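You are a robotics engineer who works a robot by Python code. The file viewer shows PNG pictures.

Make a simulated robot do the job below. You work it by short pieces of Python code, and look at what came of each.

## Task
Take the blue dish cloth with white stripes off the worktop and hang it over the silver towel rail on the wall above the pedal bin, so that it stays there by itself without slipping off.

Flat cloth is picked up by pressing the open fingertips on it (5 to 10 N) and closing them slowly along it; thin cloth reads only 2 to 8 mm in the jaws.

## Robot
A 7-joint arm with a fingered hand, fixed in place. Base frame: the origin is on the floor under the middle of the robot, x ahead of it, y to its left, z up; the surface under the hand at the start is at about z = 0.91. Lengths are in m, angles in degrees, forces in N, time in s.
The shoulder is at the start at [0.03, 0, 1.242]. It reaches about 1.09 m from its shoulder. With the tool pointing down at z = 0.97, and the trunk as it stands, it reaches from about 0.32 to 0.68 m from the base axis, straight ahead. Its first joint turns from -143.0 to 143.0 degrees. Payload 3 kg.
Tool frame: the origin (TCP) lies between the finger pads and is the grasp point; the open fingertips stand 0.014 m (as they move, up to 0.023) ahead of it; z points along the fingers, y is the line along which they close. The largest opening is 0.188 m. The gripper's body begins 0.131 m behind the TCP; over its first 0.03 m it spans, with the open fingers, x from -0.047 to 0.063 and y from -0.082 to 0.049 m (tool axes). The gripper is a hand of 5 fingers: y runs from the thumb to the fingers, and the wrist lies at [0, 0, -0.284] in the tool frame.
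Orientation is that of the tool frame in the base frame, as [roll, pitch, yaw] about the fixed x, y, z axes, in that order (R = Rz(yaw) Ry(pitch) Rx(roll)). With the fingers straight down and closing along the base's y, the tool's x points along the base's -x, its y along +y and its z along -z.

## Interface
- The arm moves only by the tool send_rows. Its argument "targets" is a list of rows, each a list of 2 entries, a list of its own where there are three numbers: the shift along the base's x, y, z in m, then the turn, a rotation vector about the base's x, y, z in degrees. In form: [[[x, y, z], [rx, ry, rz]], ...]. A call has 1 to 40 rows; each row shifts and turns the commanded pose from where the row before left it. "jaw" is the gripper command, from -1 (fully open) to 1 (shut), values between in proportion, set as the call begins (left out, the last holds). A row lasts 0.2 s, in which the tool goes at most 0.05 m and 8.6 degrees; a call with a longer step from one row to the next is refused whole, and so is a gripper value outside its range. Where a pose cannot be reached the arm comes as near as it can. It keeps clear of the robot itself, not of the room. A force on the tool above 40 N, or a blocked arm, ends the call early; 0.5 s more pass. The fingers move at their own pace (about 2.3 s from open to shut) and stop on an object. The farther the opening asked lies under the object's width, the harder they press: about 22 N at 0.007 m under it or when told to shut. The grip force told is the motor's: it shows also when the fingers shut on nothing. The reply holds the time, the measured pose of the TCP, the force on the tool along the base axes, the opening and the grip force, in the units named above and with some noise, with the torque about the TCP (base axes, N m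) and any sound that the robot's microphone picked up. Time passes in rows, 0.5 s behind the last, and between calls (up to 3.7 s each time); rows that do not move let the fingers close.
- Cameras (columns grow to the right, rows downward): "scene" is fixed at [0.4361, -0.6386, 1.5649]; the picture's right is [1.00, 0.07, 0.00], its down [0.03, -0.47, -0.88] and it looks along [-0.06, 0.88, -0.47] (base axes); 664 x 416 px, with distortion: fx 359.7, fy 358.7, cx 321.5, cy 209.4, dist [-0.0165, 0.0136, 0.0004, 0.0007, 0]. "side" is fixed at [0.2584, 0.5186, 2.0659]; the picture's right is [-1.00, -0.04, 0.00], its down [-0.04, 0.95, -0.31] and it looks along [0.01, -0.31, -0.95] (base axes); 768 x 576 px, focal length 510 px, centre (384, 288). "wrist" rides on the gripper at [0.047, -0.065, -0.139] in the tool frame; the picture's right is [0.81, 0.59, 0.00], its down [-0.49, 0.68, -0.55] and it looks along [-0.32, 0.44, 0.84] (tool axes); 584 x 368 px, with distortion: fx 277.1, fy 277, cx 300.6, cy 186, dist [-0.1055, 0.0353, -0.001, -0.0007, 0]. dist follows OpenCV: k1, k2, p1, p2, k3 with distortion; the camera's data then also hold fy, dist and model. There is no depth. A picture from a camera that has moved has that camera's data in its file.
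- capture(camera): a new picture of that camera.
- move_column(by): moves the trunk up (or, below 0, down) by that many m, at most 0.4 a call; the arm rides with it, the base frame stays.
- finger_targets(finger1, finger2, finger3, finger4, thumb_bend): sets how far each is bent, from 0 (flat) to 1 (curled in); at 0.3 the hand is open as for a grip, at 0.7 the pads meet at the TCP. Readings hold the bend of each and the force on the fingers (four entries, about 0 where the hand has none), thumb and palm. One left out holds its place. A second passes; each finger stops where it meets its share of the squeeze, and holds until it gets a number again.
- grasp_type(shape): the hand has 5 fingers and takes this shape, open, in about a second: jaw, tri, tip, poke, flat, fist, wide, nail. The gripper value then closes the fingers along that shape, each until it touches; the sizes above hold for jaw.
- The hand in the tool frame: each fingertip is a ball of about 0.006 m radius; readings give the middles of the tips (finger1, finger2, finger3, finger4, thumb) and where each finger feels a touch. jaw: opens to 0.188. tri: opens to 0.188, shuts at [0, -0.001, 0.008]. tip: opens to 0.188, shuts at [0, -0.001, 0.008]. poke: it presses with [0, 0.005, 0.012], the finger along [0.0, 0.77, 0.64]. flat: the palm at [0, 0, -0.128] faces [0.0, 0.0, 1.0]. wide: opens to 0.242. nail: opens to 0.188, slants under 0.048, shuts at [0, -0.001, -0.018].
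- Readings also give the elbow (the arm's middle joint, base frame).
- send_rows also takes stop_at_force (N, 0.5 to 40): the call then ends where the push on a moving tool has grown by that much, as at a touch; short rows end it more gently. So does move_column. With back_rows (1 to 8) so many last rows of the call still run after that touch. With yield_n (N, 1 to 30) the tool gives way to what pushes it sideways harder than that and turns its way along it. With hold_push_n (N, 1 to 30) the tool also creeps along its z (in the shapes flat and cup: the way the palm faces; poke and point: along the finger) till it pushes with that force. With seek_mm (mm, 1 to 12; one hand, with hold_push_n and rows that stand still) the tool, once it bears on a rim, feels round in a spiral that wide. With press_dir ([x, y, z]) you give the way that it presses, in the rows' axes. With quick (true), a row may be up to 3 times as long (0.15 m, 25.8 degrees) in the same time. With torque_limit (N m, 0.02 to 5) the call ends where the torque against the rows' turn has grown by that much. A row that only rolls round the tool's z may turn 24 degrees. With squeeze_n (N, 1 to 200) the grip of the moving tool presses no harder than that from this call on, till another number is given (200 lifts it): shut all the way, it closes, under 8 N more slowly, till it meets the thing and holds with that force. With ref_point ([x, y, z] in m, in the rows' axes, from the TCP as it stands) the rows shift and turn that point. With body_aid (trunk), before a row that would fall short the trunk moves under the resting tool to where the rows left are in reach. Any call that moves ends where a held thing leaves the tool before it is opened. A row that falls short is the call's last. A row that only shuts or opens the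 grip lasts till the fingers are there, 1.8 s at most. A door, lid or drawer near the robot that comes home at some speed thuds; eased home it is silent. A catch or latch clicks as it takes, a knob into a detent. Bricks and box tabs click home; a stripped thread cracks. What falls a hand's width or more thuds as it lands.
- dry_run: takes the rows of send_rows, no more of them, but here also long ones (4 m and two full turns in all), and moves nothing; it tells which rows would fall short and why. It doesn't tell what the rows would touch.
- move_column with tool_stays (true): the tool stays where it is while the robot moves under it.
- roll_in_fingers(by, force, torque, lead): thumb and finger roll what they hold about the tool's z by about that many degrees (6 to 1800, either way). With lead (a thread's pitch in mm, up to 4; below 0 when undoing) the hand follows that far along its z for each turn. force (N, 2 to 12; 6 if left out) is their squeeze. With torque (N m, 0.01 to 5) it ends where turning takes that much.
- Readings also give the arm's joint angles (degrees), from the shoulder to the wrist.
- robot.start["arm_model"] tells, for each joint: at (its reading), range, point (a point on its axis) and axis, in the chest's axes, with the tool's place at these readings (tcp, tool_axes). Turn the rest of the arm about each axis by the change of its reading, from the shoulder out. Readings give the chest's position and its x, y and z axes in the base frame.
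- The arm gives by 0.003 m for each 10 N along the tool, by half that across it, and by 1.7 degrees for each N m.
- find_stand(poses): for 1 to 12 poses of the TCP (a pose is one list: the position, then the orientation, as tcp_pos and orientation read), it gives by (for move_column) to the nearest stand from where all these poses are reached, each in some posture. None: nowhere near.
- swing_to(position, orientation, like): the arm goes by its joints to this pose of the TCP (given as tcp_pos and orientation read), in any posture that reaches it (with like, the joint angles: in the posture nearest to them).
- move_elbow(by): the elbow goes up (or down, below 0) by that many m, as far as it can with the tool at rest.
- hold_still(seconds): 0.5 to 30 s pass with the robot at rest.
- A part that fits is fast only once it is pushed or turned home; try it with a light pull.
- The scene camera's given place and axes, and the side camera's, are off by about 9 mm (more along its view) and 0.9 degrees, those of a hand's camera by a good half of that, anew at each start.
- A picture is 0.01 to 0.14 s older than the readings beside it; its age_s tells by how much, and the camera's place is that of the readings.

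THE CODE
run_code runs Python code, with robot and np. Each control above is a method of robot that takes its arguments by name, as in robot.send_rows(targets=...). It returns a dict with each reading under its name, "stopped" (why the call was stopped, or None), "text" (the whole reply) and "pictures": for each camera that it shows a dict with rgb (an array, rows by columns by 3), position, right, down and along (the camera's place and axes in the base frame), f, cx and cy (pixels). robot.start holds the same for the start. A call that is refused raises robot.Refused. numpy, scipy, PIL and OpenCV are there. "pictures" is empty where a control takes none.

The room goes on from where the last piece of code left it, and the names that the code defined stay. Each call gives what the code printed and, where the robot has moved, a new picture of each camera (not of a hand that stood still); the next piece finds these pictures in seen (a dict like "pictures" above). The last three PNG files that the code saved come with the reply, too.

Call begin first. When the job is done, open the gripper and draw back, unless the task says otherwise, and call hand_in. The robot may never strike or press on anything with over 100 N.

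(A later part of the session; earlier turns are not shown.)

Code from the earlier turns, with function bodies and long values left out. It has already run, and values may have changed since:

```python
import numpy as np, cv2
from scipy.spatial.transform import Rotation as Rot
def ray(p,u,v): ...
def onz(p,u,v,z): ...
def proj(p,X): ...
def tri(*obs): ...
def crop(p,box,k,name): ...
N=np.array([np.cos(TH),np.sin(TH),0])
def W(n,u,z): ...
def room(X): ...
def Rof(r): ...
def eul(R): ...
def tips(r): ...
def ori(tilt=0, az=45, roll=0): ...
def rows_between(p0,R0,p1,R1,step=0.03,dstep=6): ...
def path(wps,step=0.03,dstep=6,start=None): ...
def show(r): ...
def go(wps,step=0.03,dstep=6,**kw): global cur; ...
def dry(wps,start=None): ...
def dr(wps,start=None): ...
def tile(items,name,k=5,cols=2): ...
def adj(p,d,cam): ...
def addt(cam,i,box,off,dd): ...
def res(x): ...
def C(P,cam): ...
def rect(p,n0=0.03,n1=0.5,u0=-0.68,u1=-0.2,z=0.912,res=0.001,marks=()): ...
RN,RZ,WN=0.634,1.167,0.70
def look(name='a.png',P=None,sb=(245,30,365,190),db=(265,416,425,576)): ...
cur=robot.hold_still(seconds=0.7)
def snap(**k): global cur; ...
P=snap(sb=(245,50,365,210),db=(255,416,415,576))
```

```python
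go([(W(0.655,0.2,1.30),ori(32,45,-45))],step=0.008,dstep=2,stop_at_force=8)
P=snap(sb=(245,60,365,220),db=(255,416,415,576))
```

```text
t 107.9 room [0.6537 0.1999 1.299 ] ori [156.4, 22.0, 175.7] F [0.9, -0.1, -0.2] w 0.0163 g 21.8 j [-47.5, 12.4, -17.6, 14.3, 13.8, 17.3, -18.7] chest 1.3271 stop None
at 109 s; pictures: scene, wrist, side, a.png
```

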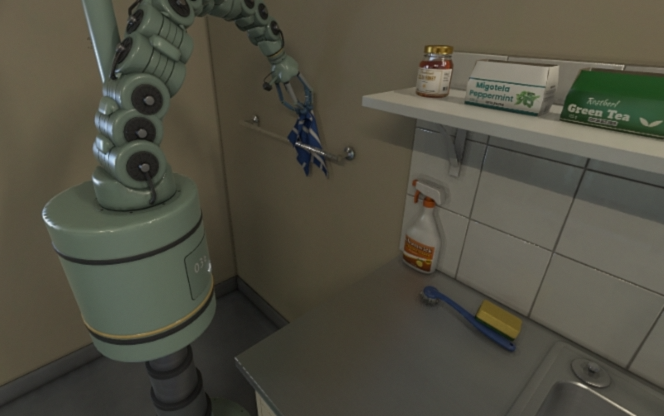

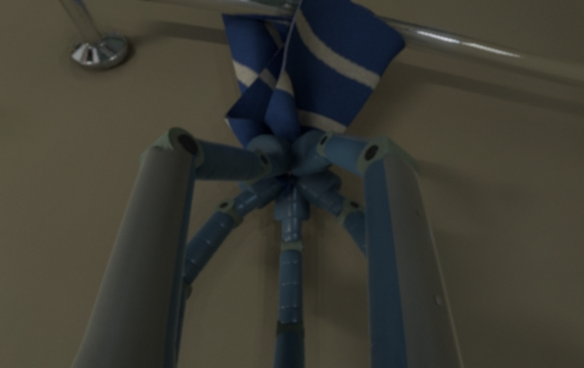

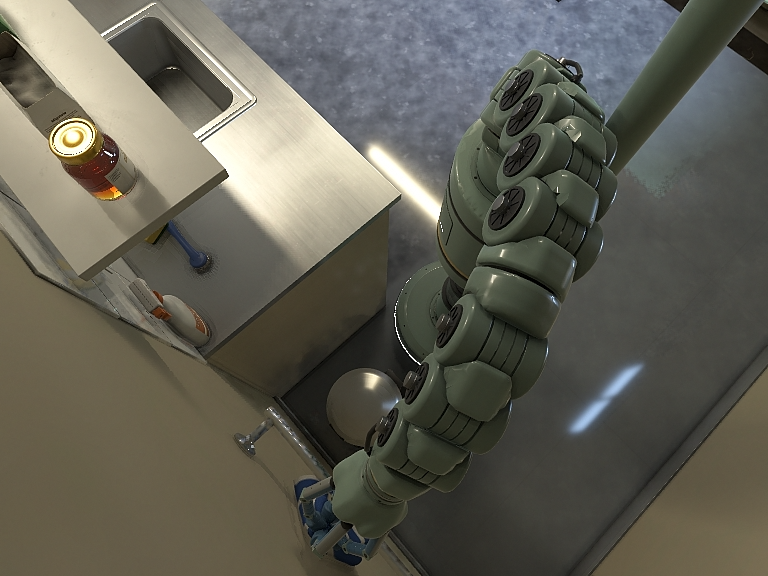

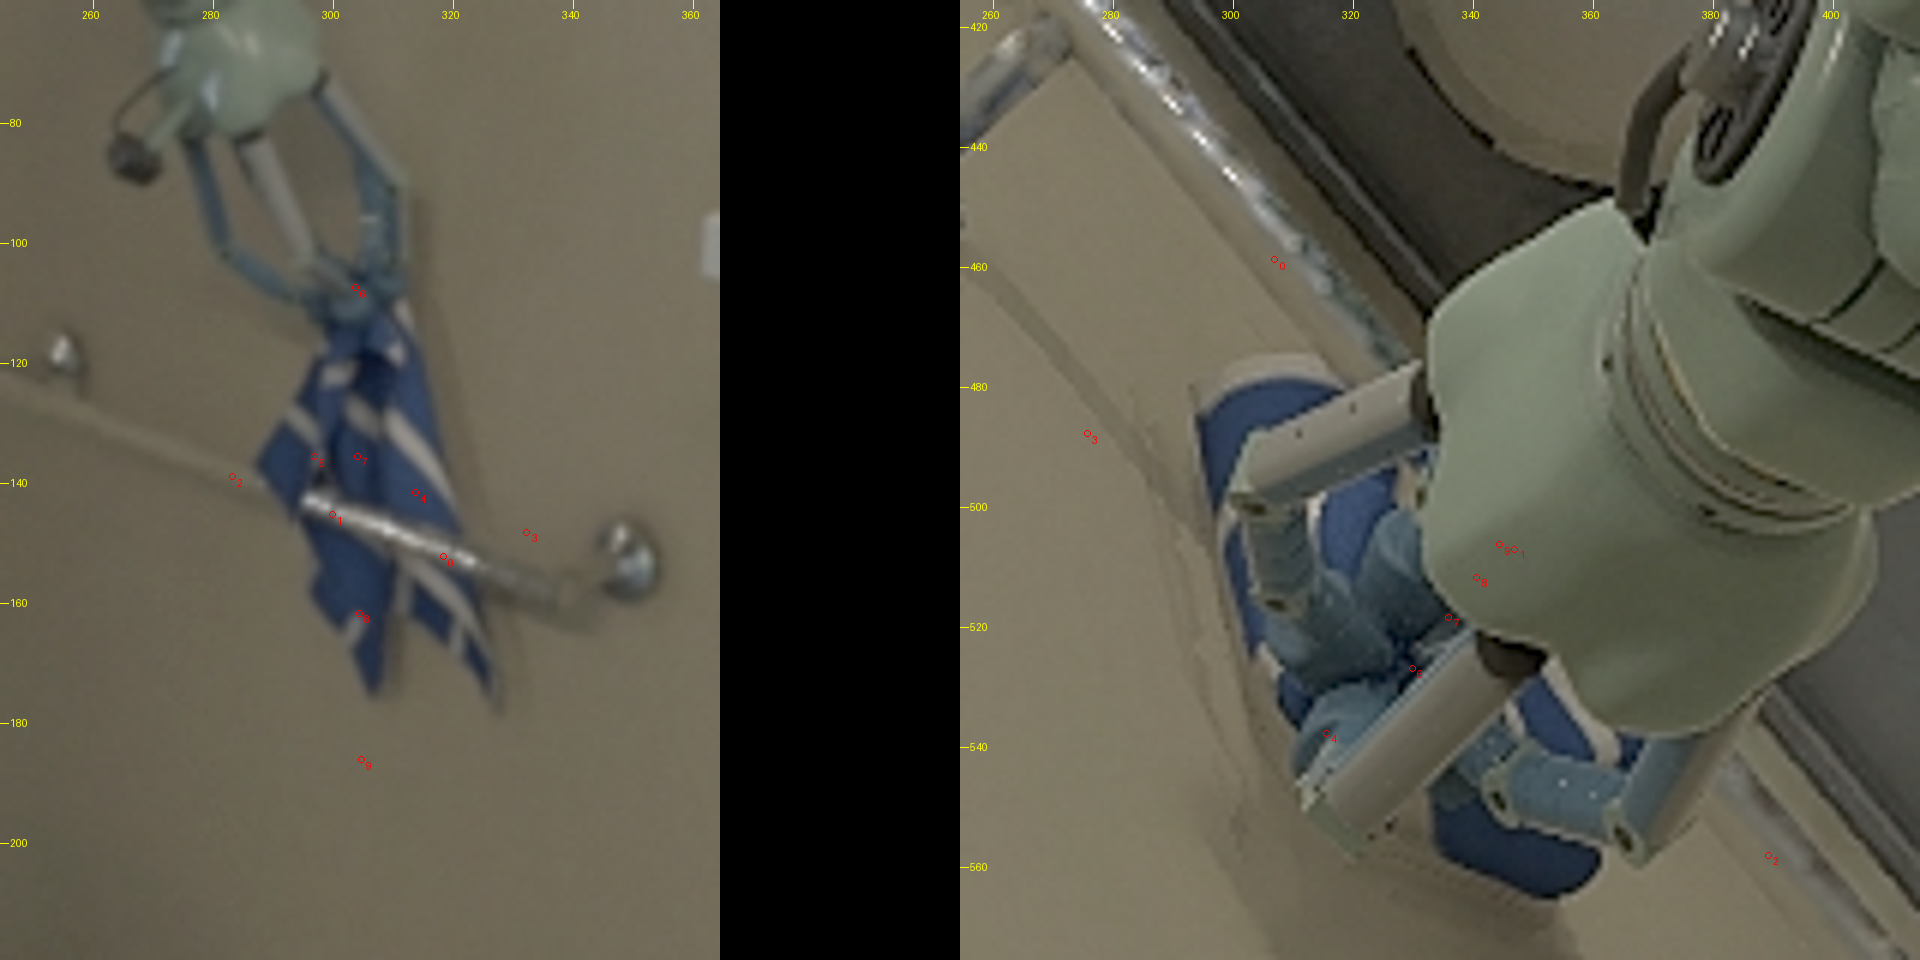

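```python
def arc(phi,r,t,u=0.2): return (W(RN-r*np.sin(np.radians(phi)),u,RZ+r*np.cos(np.radians(phi))),ori(t,45,-45))
for t in (32,40,50):
    dr([arc(15,.127,32),arc(40,.122,t),arc(65,.117,t),arc(90,.112,t),arc(115,.105,t)])
wp=[arc(15,.127,32),arc(40,.122,32),arc(65,.117,32)]
r=robot.dry_run(targets=path(wp,10,400))
if r['text'].startswith('every'):
    go(wp,step=0.008,dstep=2,stop_at_force=8)
    P=snap(sb=(235,60,355,220),db=(275,416,435,576))
```

```text
would fall short: row 3, 4, 5 (row 3: the arm would meet the robot's body; short by 0.052 m and 0.0 degrees; the last pose is in reach with the trunk moved by -0.05 m; with body_aid the robot looks for a place from which the rows are in reach)
would fall short: row 2, 3, 4, 5 (row 2: the arm would meet the robot's body; short by 0.036 m and 5.0 degrees; the last pose is in reach with the trunk moved by 0.1 m; with body_aid the robot looks for a place from which the rows are in reach)
would fall short: row 2, 3, 4, 5 (row 2: the arm would meet the robot's body; short by 0.046 m and 15.0 degrees; the last pose is in reach with the trunk moved by -0.2 m; with body_aid the robot looks for a place from which the rows are in reach)
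at 109 s; pictures: scene, wrist, side
```

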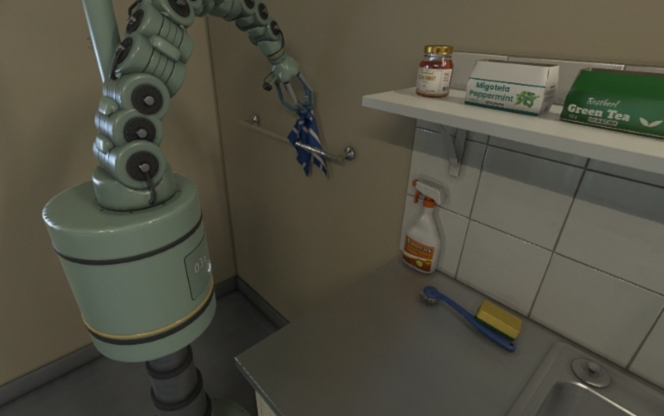

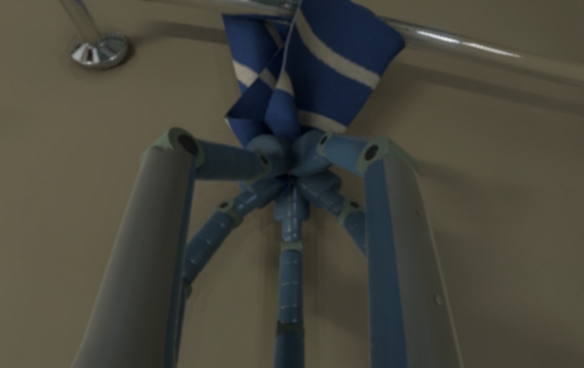

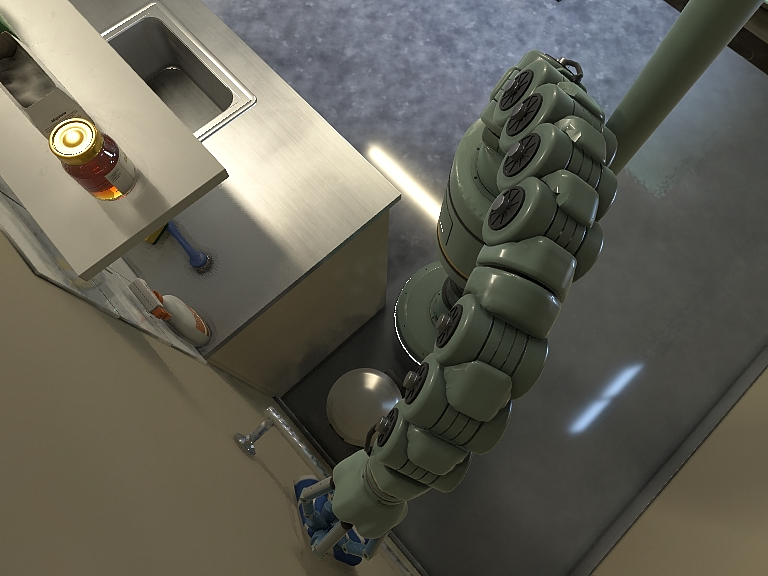

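```python
def ori2(t,az): # same heading as ori(0,90), leaned by t toward azimuth az
    a=np.radians(az);return Rot.from_rotvec(np.radians(t)*np.array([np.sin(a),-np.cos(a),0]))*ori(0,90)
print((ori2(32,45)*ori(32,45,-45).inv()).magnitude())
def arc2(phi,r,t,az,u=0.2): return (W(RN-r*np.sin(np.radians(phi)),u,RZ+r*np.cos(np.radians(phi))),ori2(t,az))
for t,az in ((25,45),(20,45),(15,45),(10,45),(30,65),(30,25),(30,5),(35,85)):
    print(t,az,end=' ')
    dr([arc2(15,.127,(32+t)/2,(45+az)/2),arc2(40,.122,t,az),arc2(65,.117,t,az),arc2(90,.112,t,az),arc2(115,.105,t,az),arc2(135,.10,t,az)])
```

```text
1.8163329740591986e-16
25 45 every row is in reach
20 45 every row is in reach
15 45 every row is in reach
10 45 every row is in reach
30 65 every row is in reach
30 25 would fall short: row 2, 3, 4, 5, 6 (row 2: the arm would meet the robot's body; short by 0.027 m and 3.0 degrees; another posture of the arm reaches the last pose; with body_aid the robot looks for a place from which the rows are in reach)
30 5 would fall short: row 3, 4 (row 3: the arm would meet the robot's body; short by 0.009 m and 0.0 degrees; another posture of the arm reaches the last pose; with body_aid the robot looks for a place from which the rows are in reach)
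35 85 every row is in reach
at 109 s; pictures: scene, wrist, side
```

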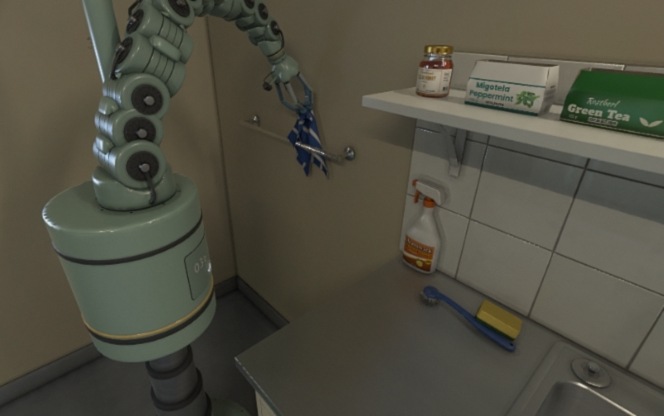

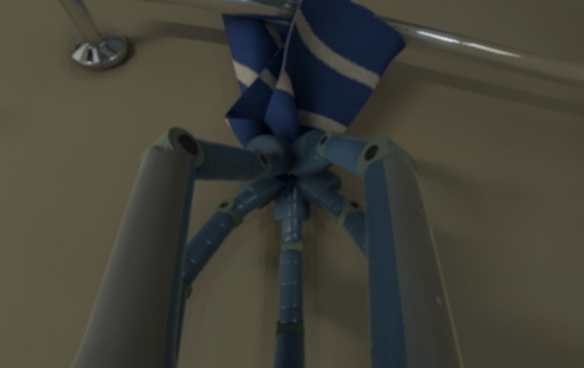

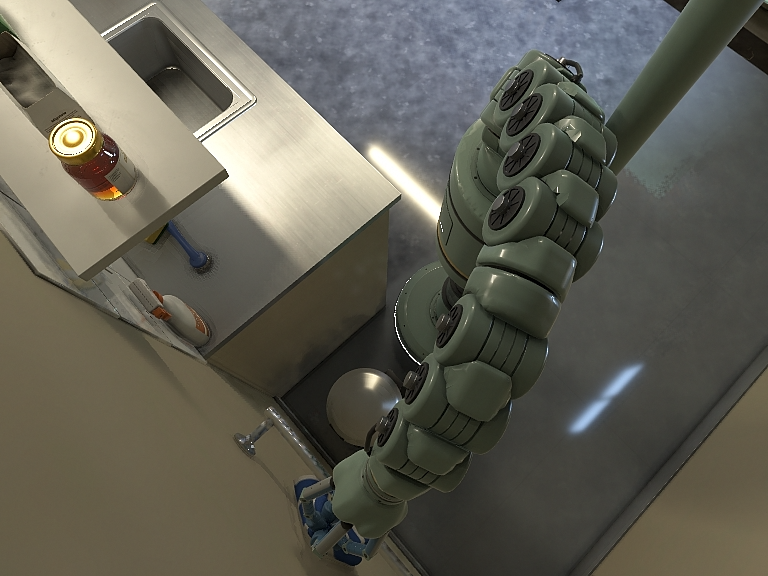

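```python
wp=[arc2(15,.127,29,48),arc2(40,.122,26,52),arc2(65,.117,25,52)]
go(wp,step=0.008,dstep=2,stop_at_force=8)
P=snap(sb=(235,60,355,220),db=(275,416,435,576))
```

```text
t 116.0 room [0.5276 0.2002 1.2174] ori [159.6, 14.9, 177.4] F [0.2, -0.4, 0.2] w 0.0162 g 22.1 j [-70.0, 8.8, -5.3, 25.5, -0.9, 9.4, -12.7] chest 1.3273 stop None
at 118 s; pictures: scene, wrist, side, a.png
```

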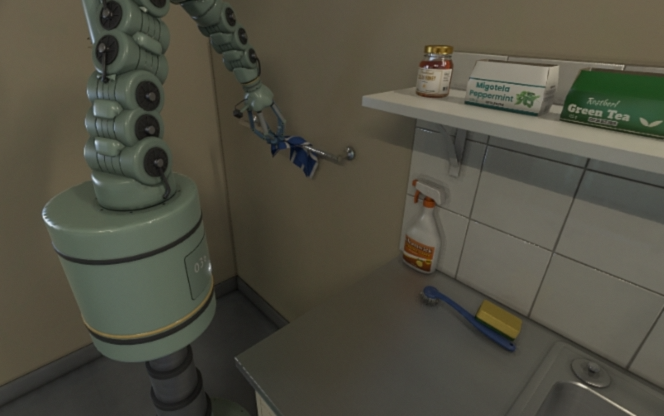

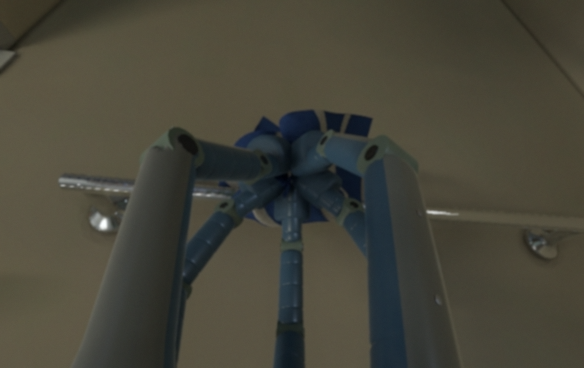

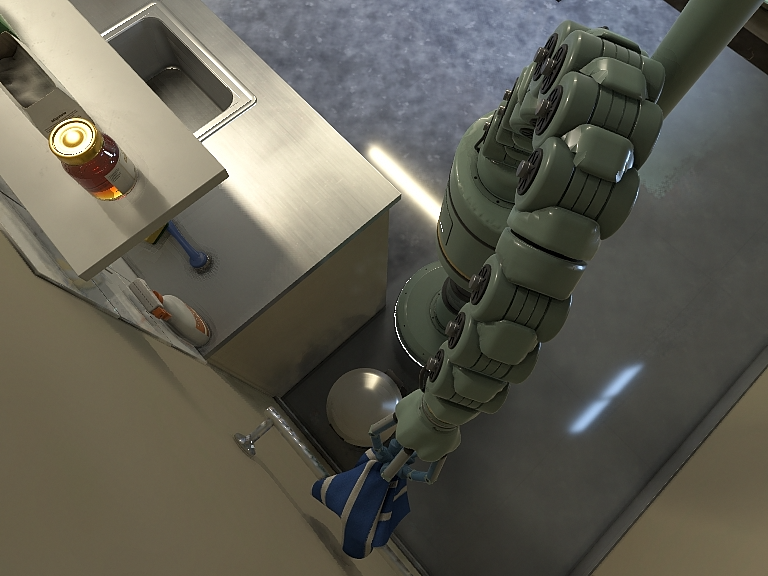

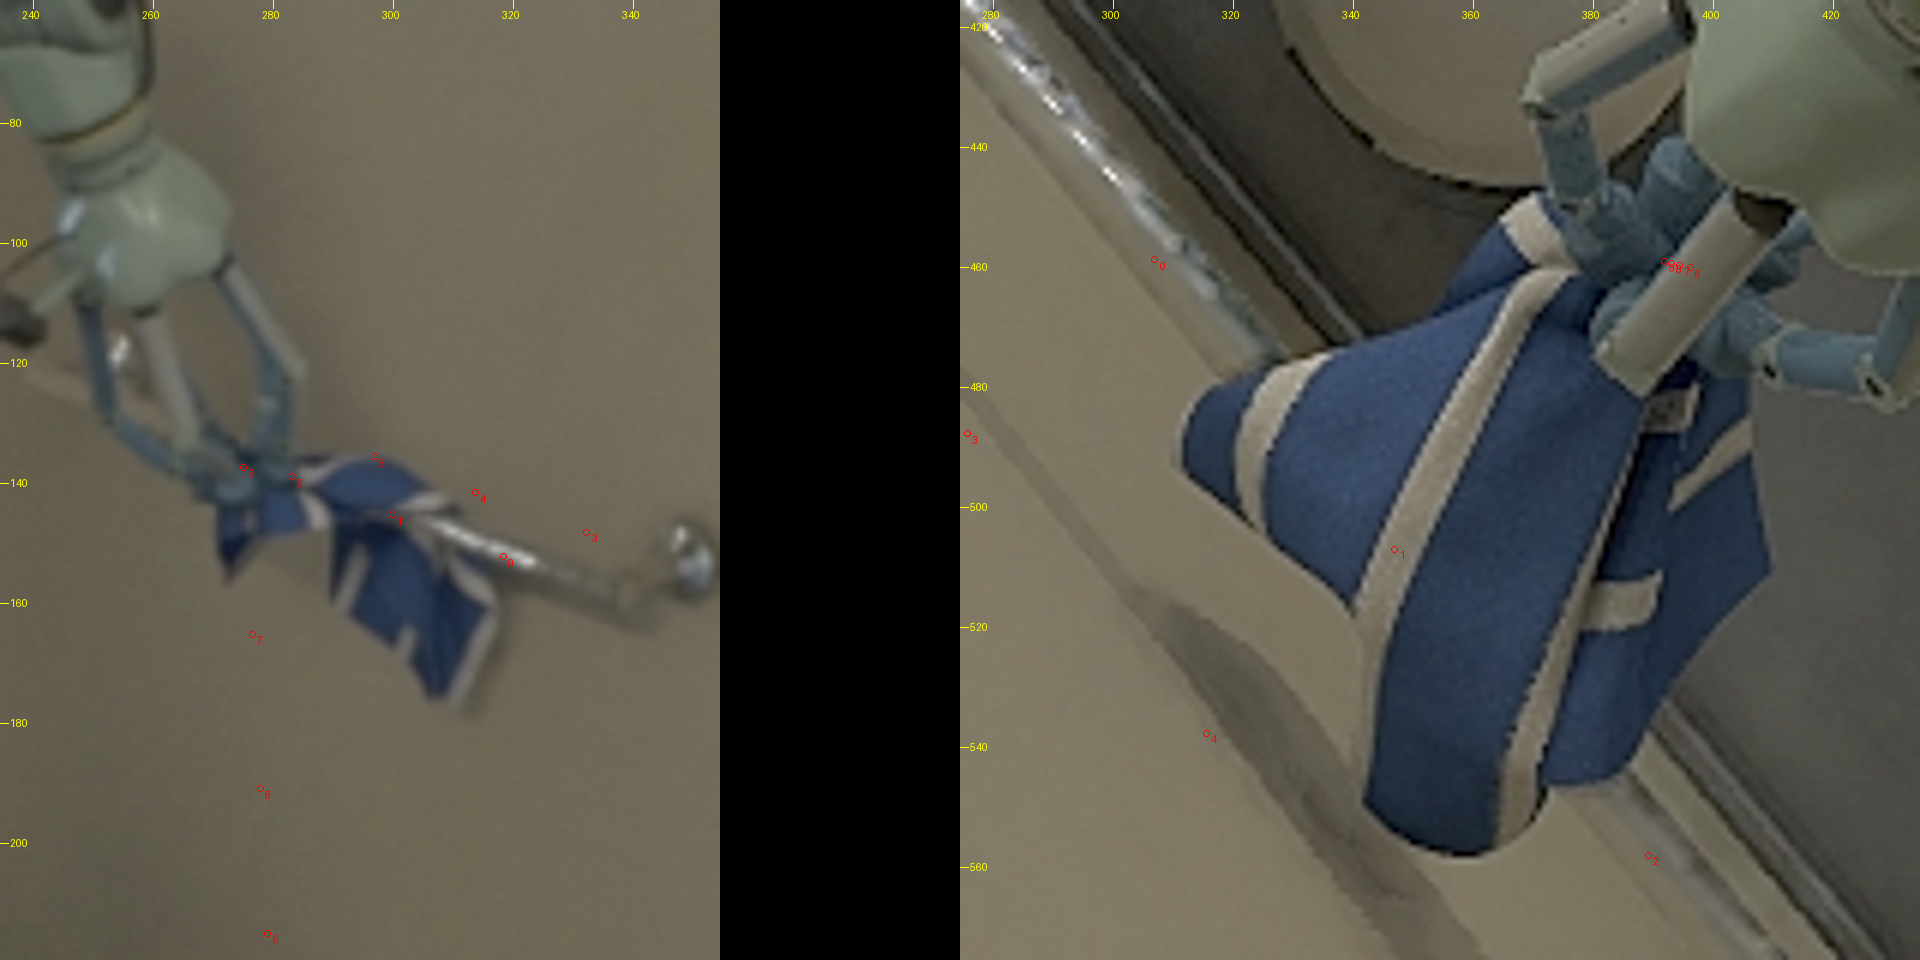

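```python
wp=[arc2(90,.114,25,52),arc2(110,.109,25,52),arc2(125,.105,25,52)]
dr(wp)
go(wp,step=0.008,dstep=2,stop_at_force=8)
P=snap(sb=(235,80,355,240),db=(275,416,435,576))
```

```text
every row is in reach
t 128.0 room [0.5465 0.2002 1.106 ] ori [159.8, 15.1, 177.4] F [0.6, 0.5, -0.6] w 0.0162 g 22.3 j [-68.4, 13.7, -6.8, 25.9, -5.5, 4.0, -5.5] chest 1.3258 stop None
at 130 s; pictures: scene, wrist, side, a.png
```

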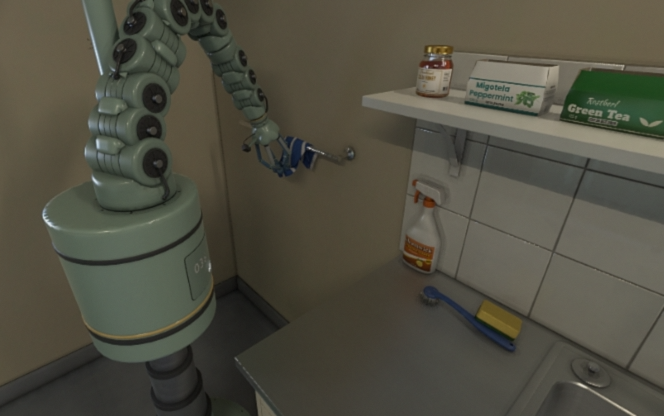

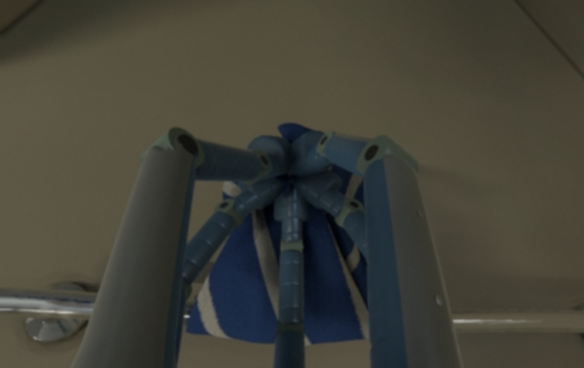

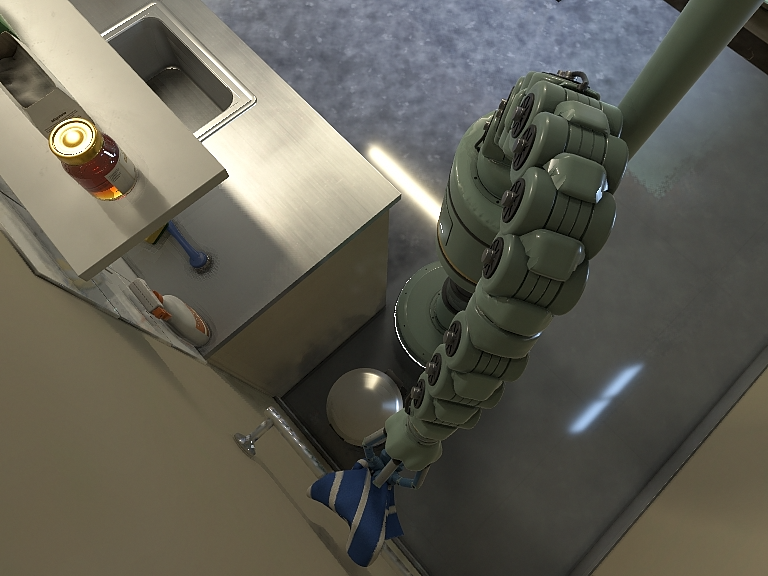

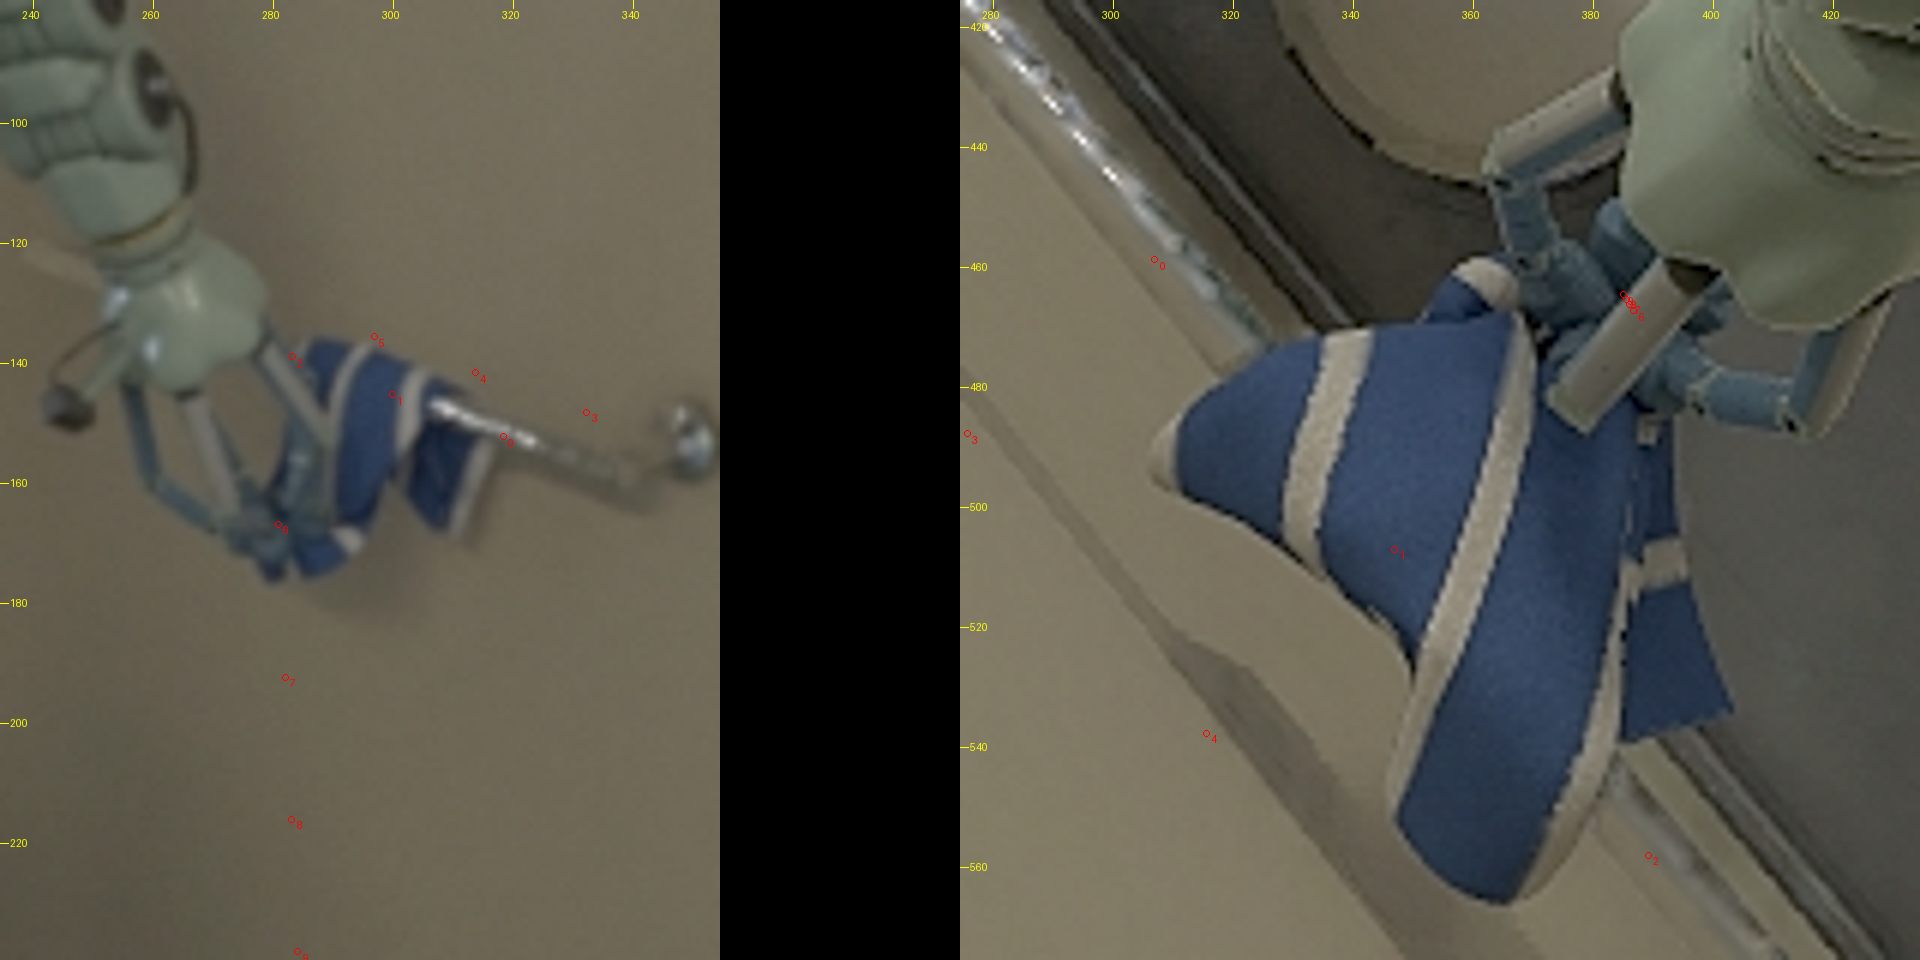

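```python
def onn(p,u,v,n):
    o,r=ray(p,u,v);return room(o+r*(n-o@N)/(r@N))
scC=C(P,'scene')
print('tip now',onn(scC,310,169,0.68),'at 65deg',onn(scC,309,177,0.68),'at top',onn(scC,327.5,178.5,0.685),onn(scC,306.5,175.5,0.68))
wp=[arc2(110,.10,25,52),arc2(90,.10,25,52),arc2(65,.11,25,52),arc2(40,.118,26,52),arc2(15,.122,28,50),arc2(-5,.12,30,48),arc2(-5,.105,30,48)]
dr(wp)
go(wp,step=0.008,dstep=2,stop_at_force=8)
P=snap(sb=(245,70,365,230),db=(265,416,425,576))
```

```text
tip now [0.68   0.1986 1.0635] at 65deg [0.68   0.2048 1.0283] at top [0.685  0.1058 1.053 ] [0.68   0.2198 1.0298]
every row is in reach
t 143.2 room [0.6443 0.1993 1.2716] ori [156.7, 19.8, 175.7] F [-0.1, -0.3, 0.0] w 0.0166 g 21.7 j [-66.1, 13.0, -3.5, 17.3, -9.4, 14.8, -12.8] chest 1.3258 stop None
at 144 s; pictures: scene, wrist, side, a.png
```

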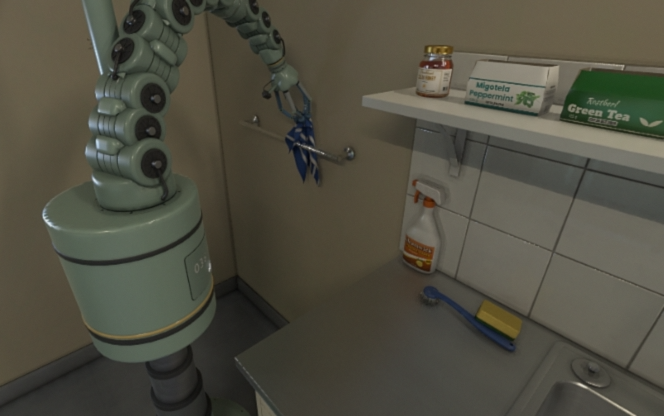

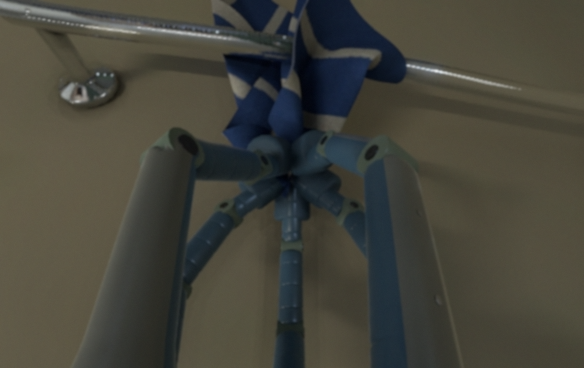

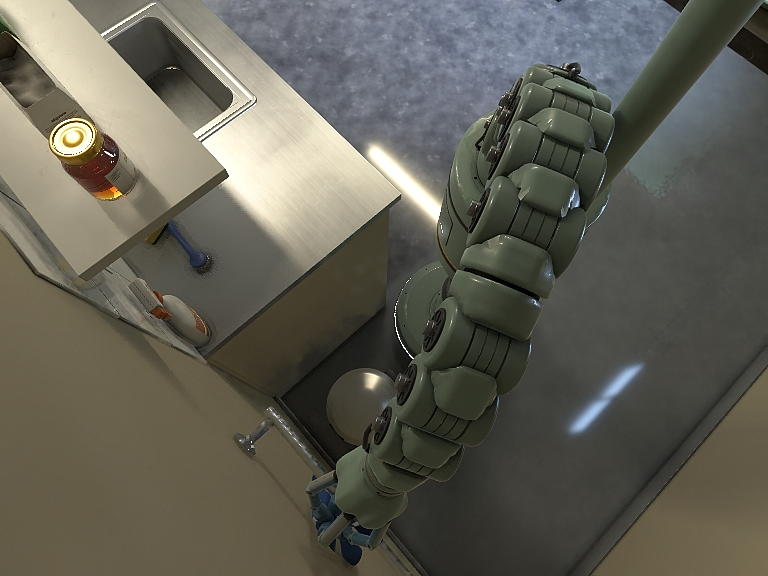

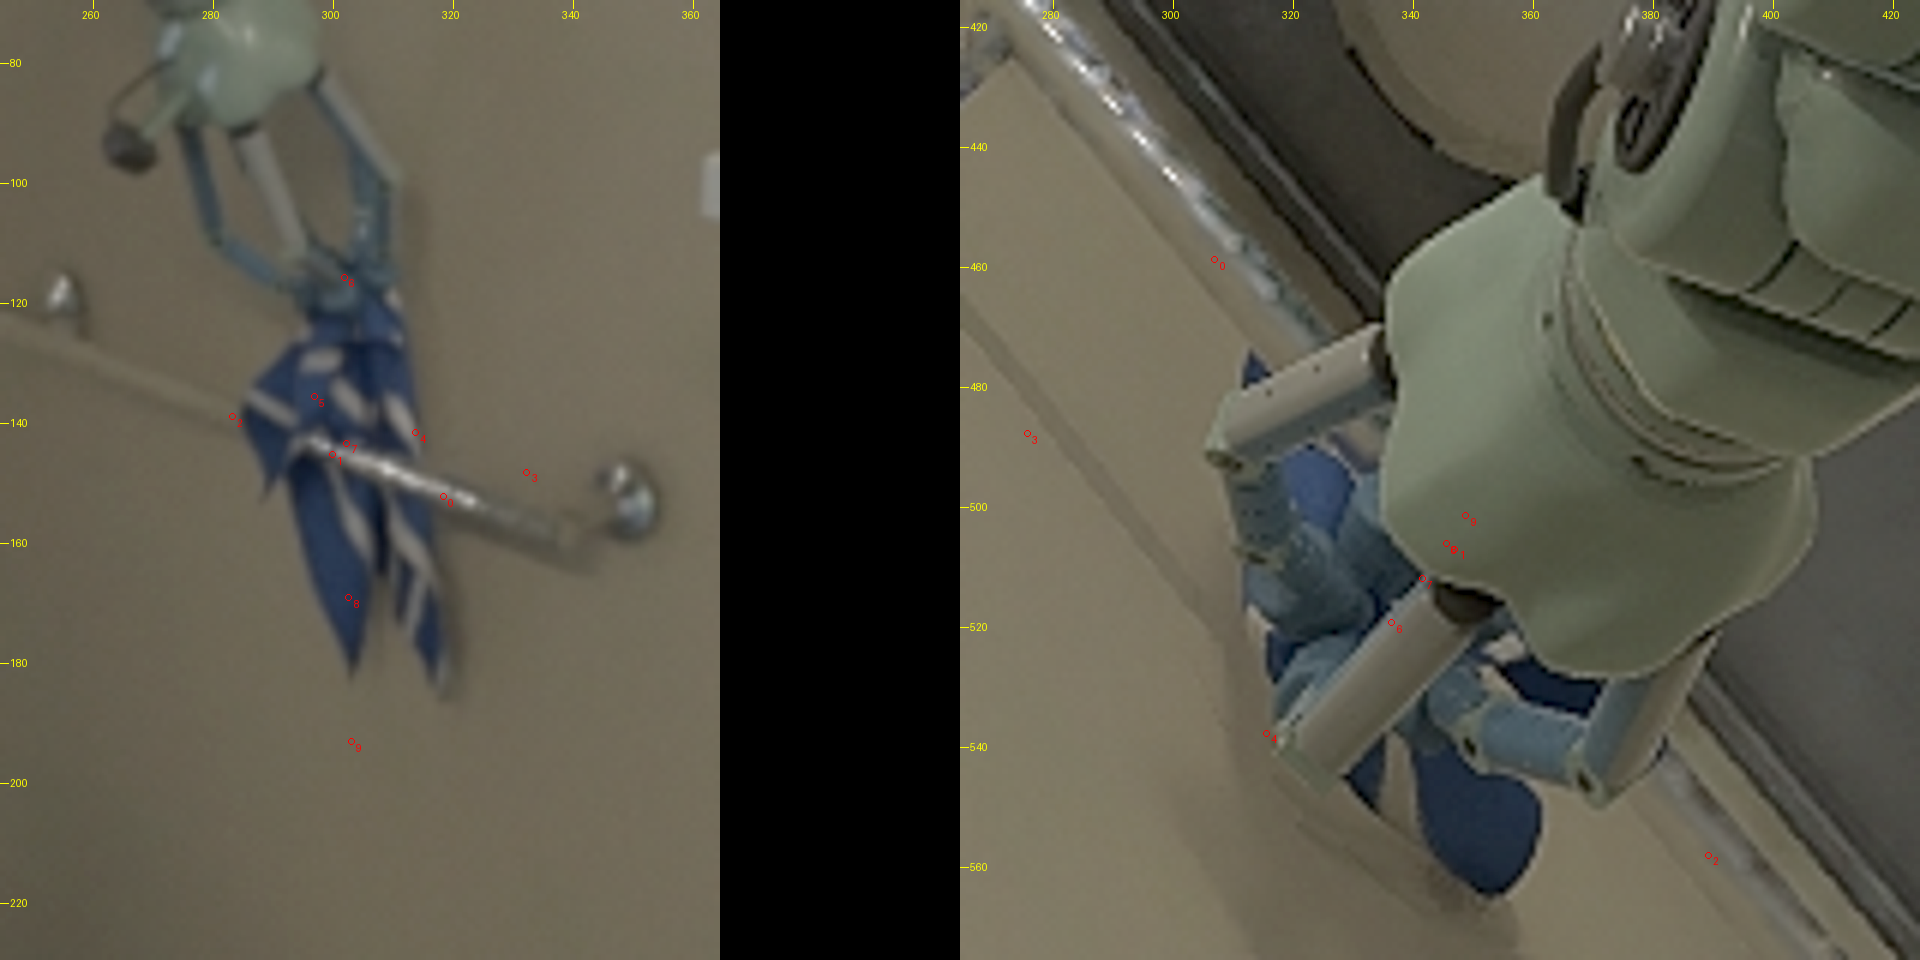

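```python
wp=[arc2(15,.108,28,50),arc2(40,.108,26,52),arc2(65,.105,25,52),arc2(90,.094,25,52),arc2(105,.084,25,52)]
r=robot.dry_run(targets=path(wp,10,400));print(r['text'])
if r['text'].startswith('every'):
    go(wp,step=0.008,dstep=2,stop_at_force=6)
    P=snap(sb=(240,80,360,240),db=(275,416,435,576))
```

```text
every row is in reach
fingertips at the last pose, as now bent (base frame): [[0.244, 0.531, 1.137], [0.248, 0.538, 1.142], [0.257, 0.541, 1.144], [0.259, 0.531, 1.142], [0.252, 0.524, 1.137]]
t 152.8 room [0.5543 0.1989 1.1436] ori [159.6, 15.0, 177.2] F [0.8, 0.7, 0.5] w 0.0166 g 22.4 j [-68.5, 12.4, -5.2, 25.3, -5.1, 6.1, -9.0] chest 1.3257 stop None
at 154 s; pictures: scene, wrist, side, a.png
```

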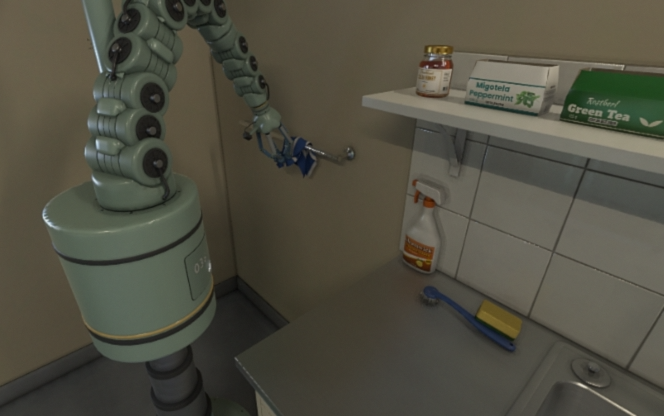

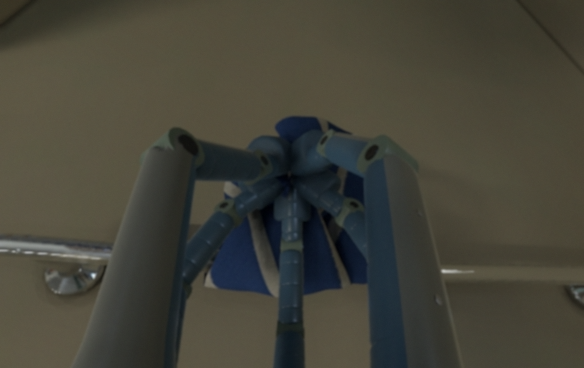

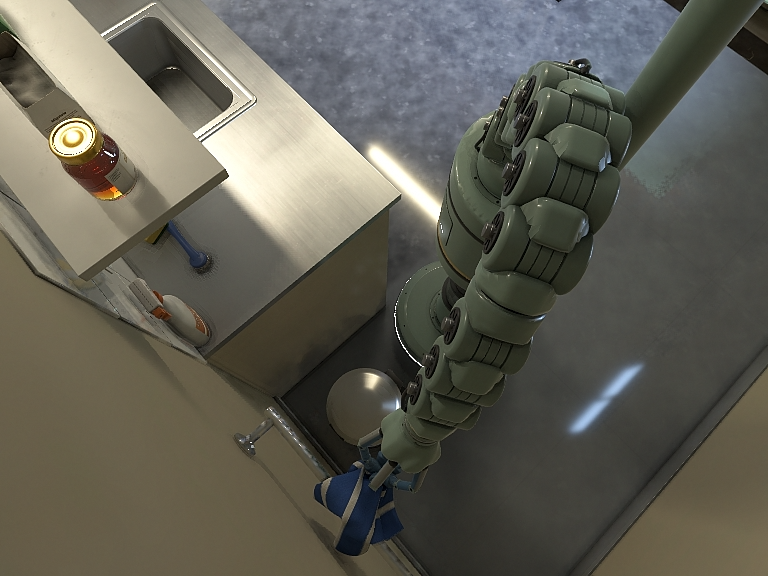

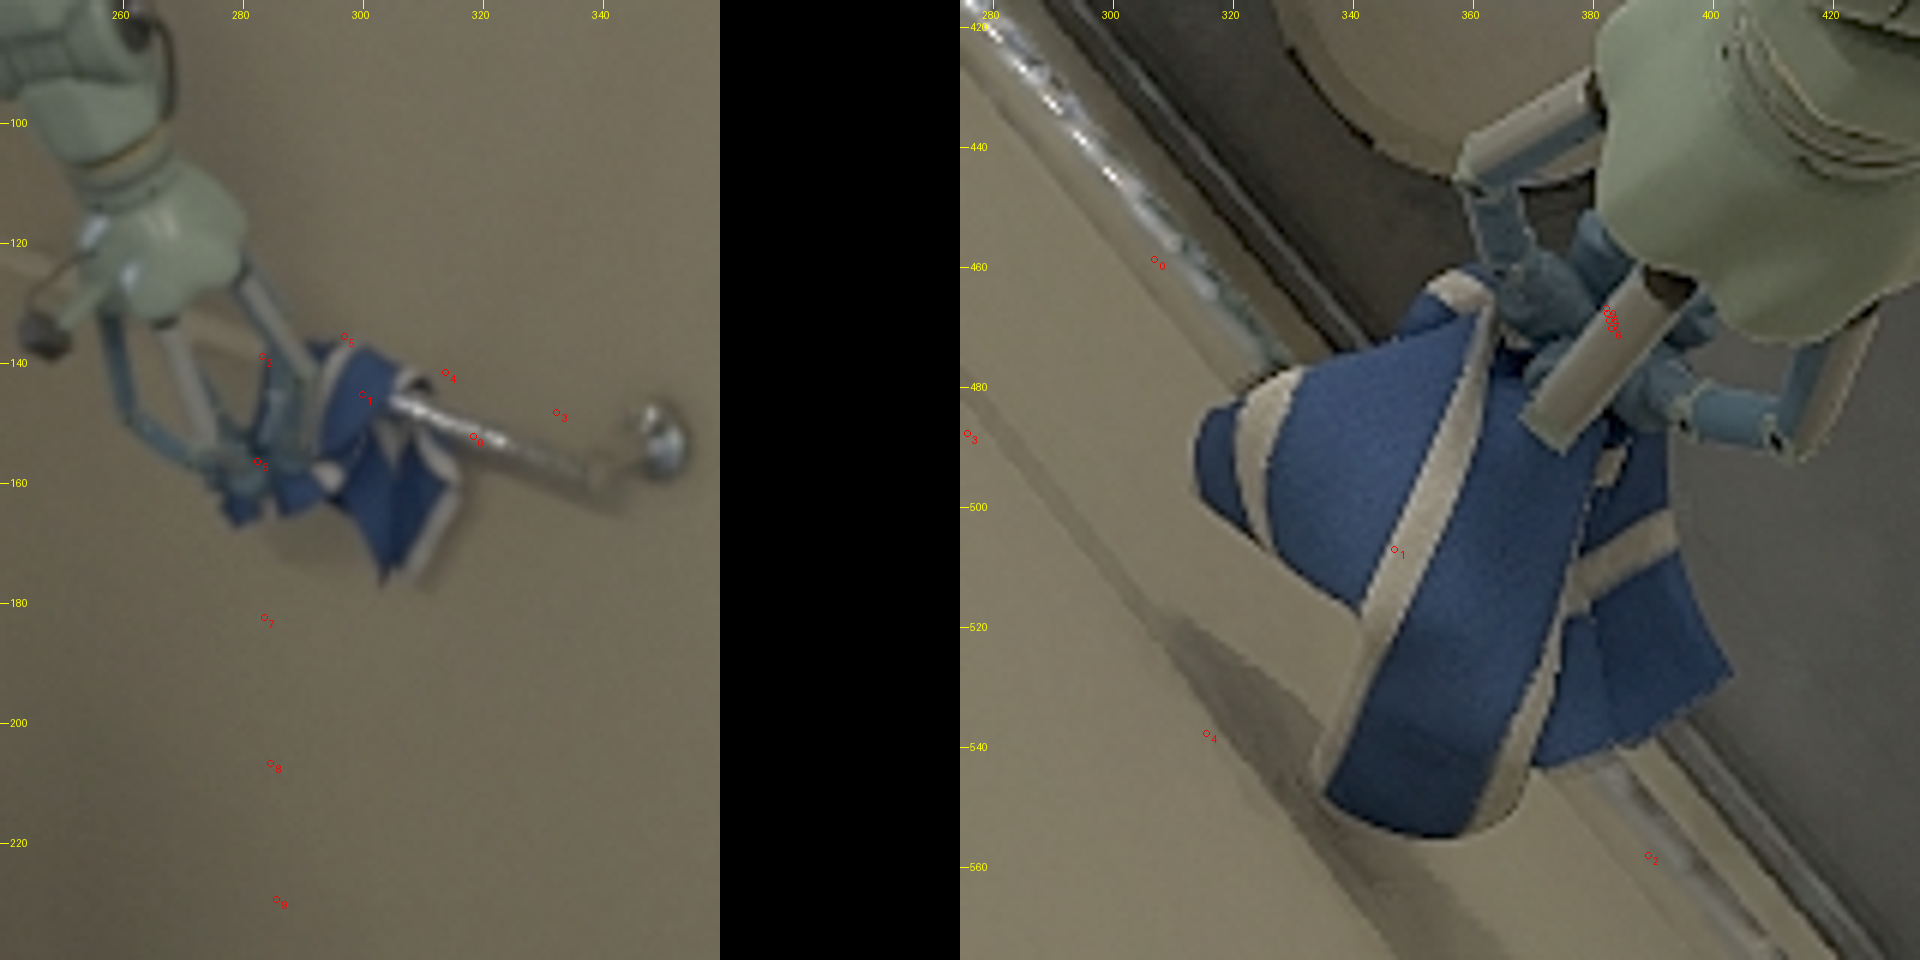

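```python
go([arc2(106,.068,25,52)],step=0.004,dstep=2,stop_at_force=4)
cur=robot.hold_still(seconds=2)
P=snap(sb=(240,80,360,240),db=(275,416,435,576))
```

```text
t 155.5 room [0.5662 0.1989 1.1507] ori [159.9, 14.9, 177.0] F [-1.1, 0.4, 0.0] w 0.0166 g 22.0 j [-67.8, 12.9, -5.1, 24.0, -5.3, 7.4, -9.3] chest 1.3258 stop None
at 158 s; pictures: scene, wrist, side, a.png
```

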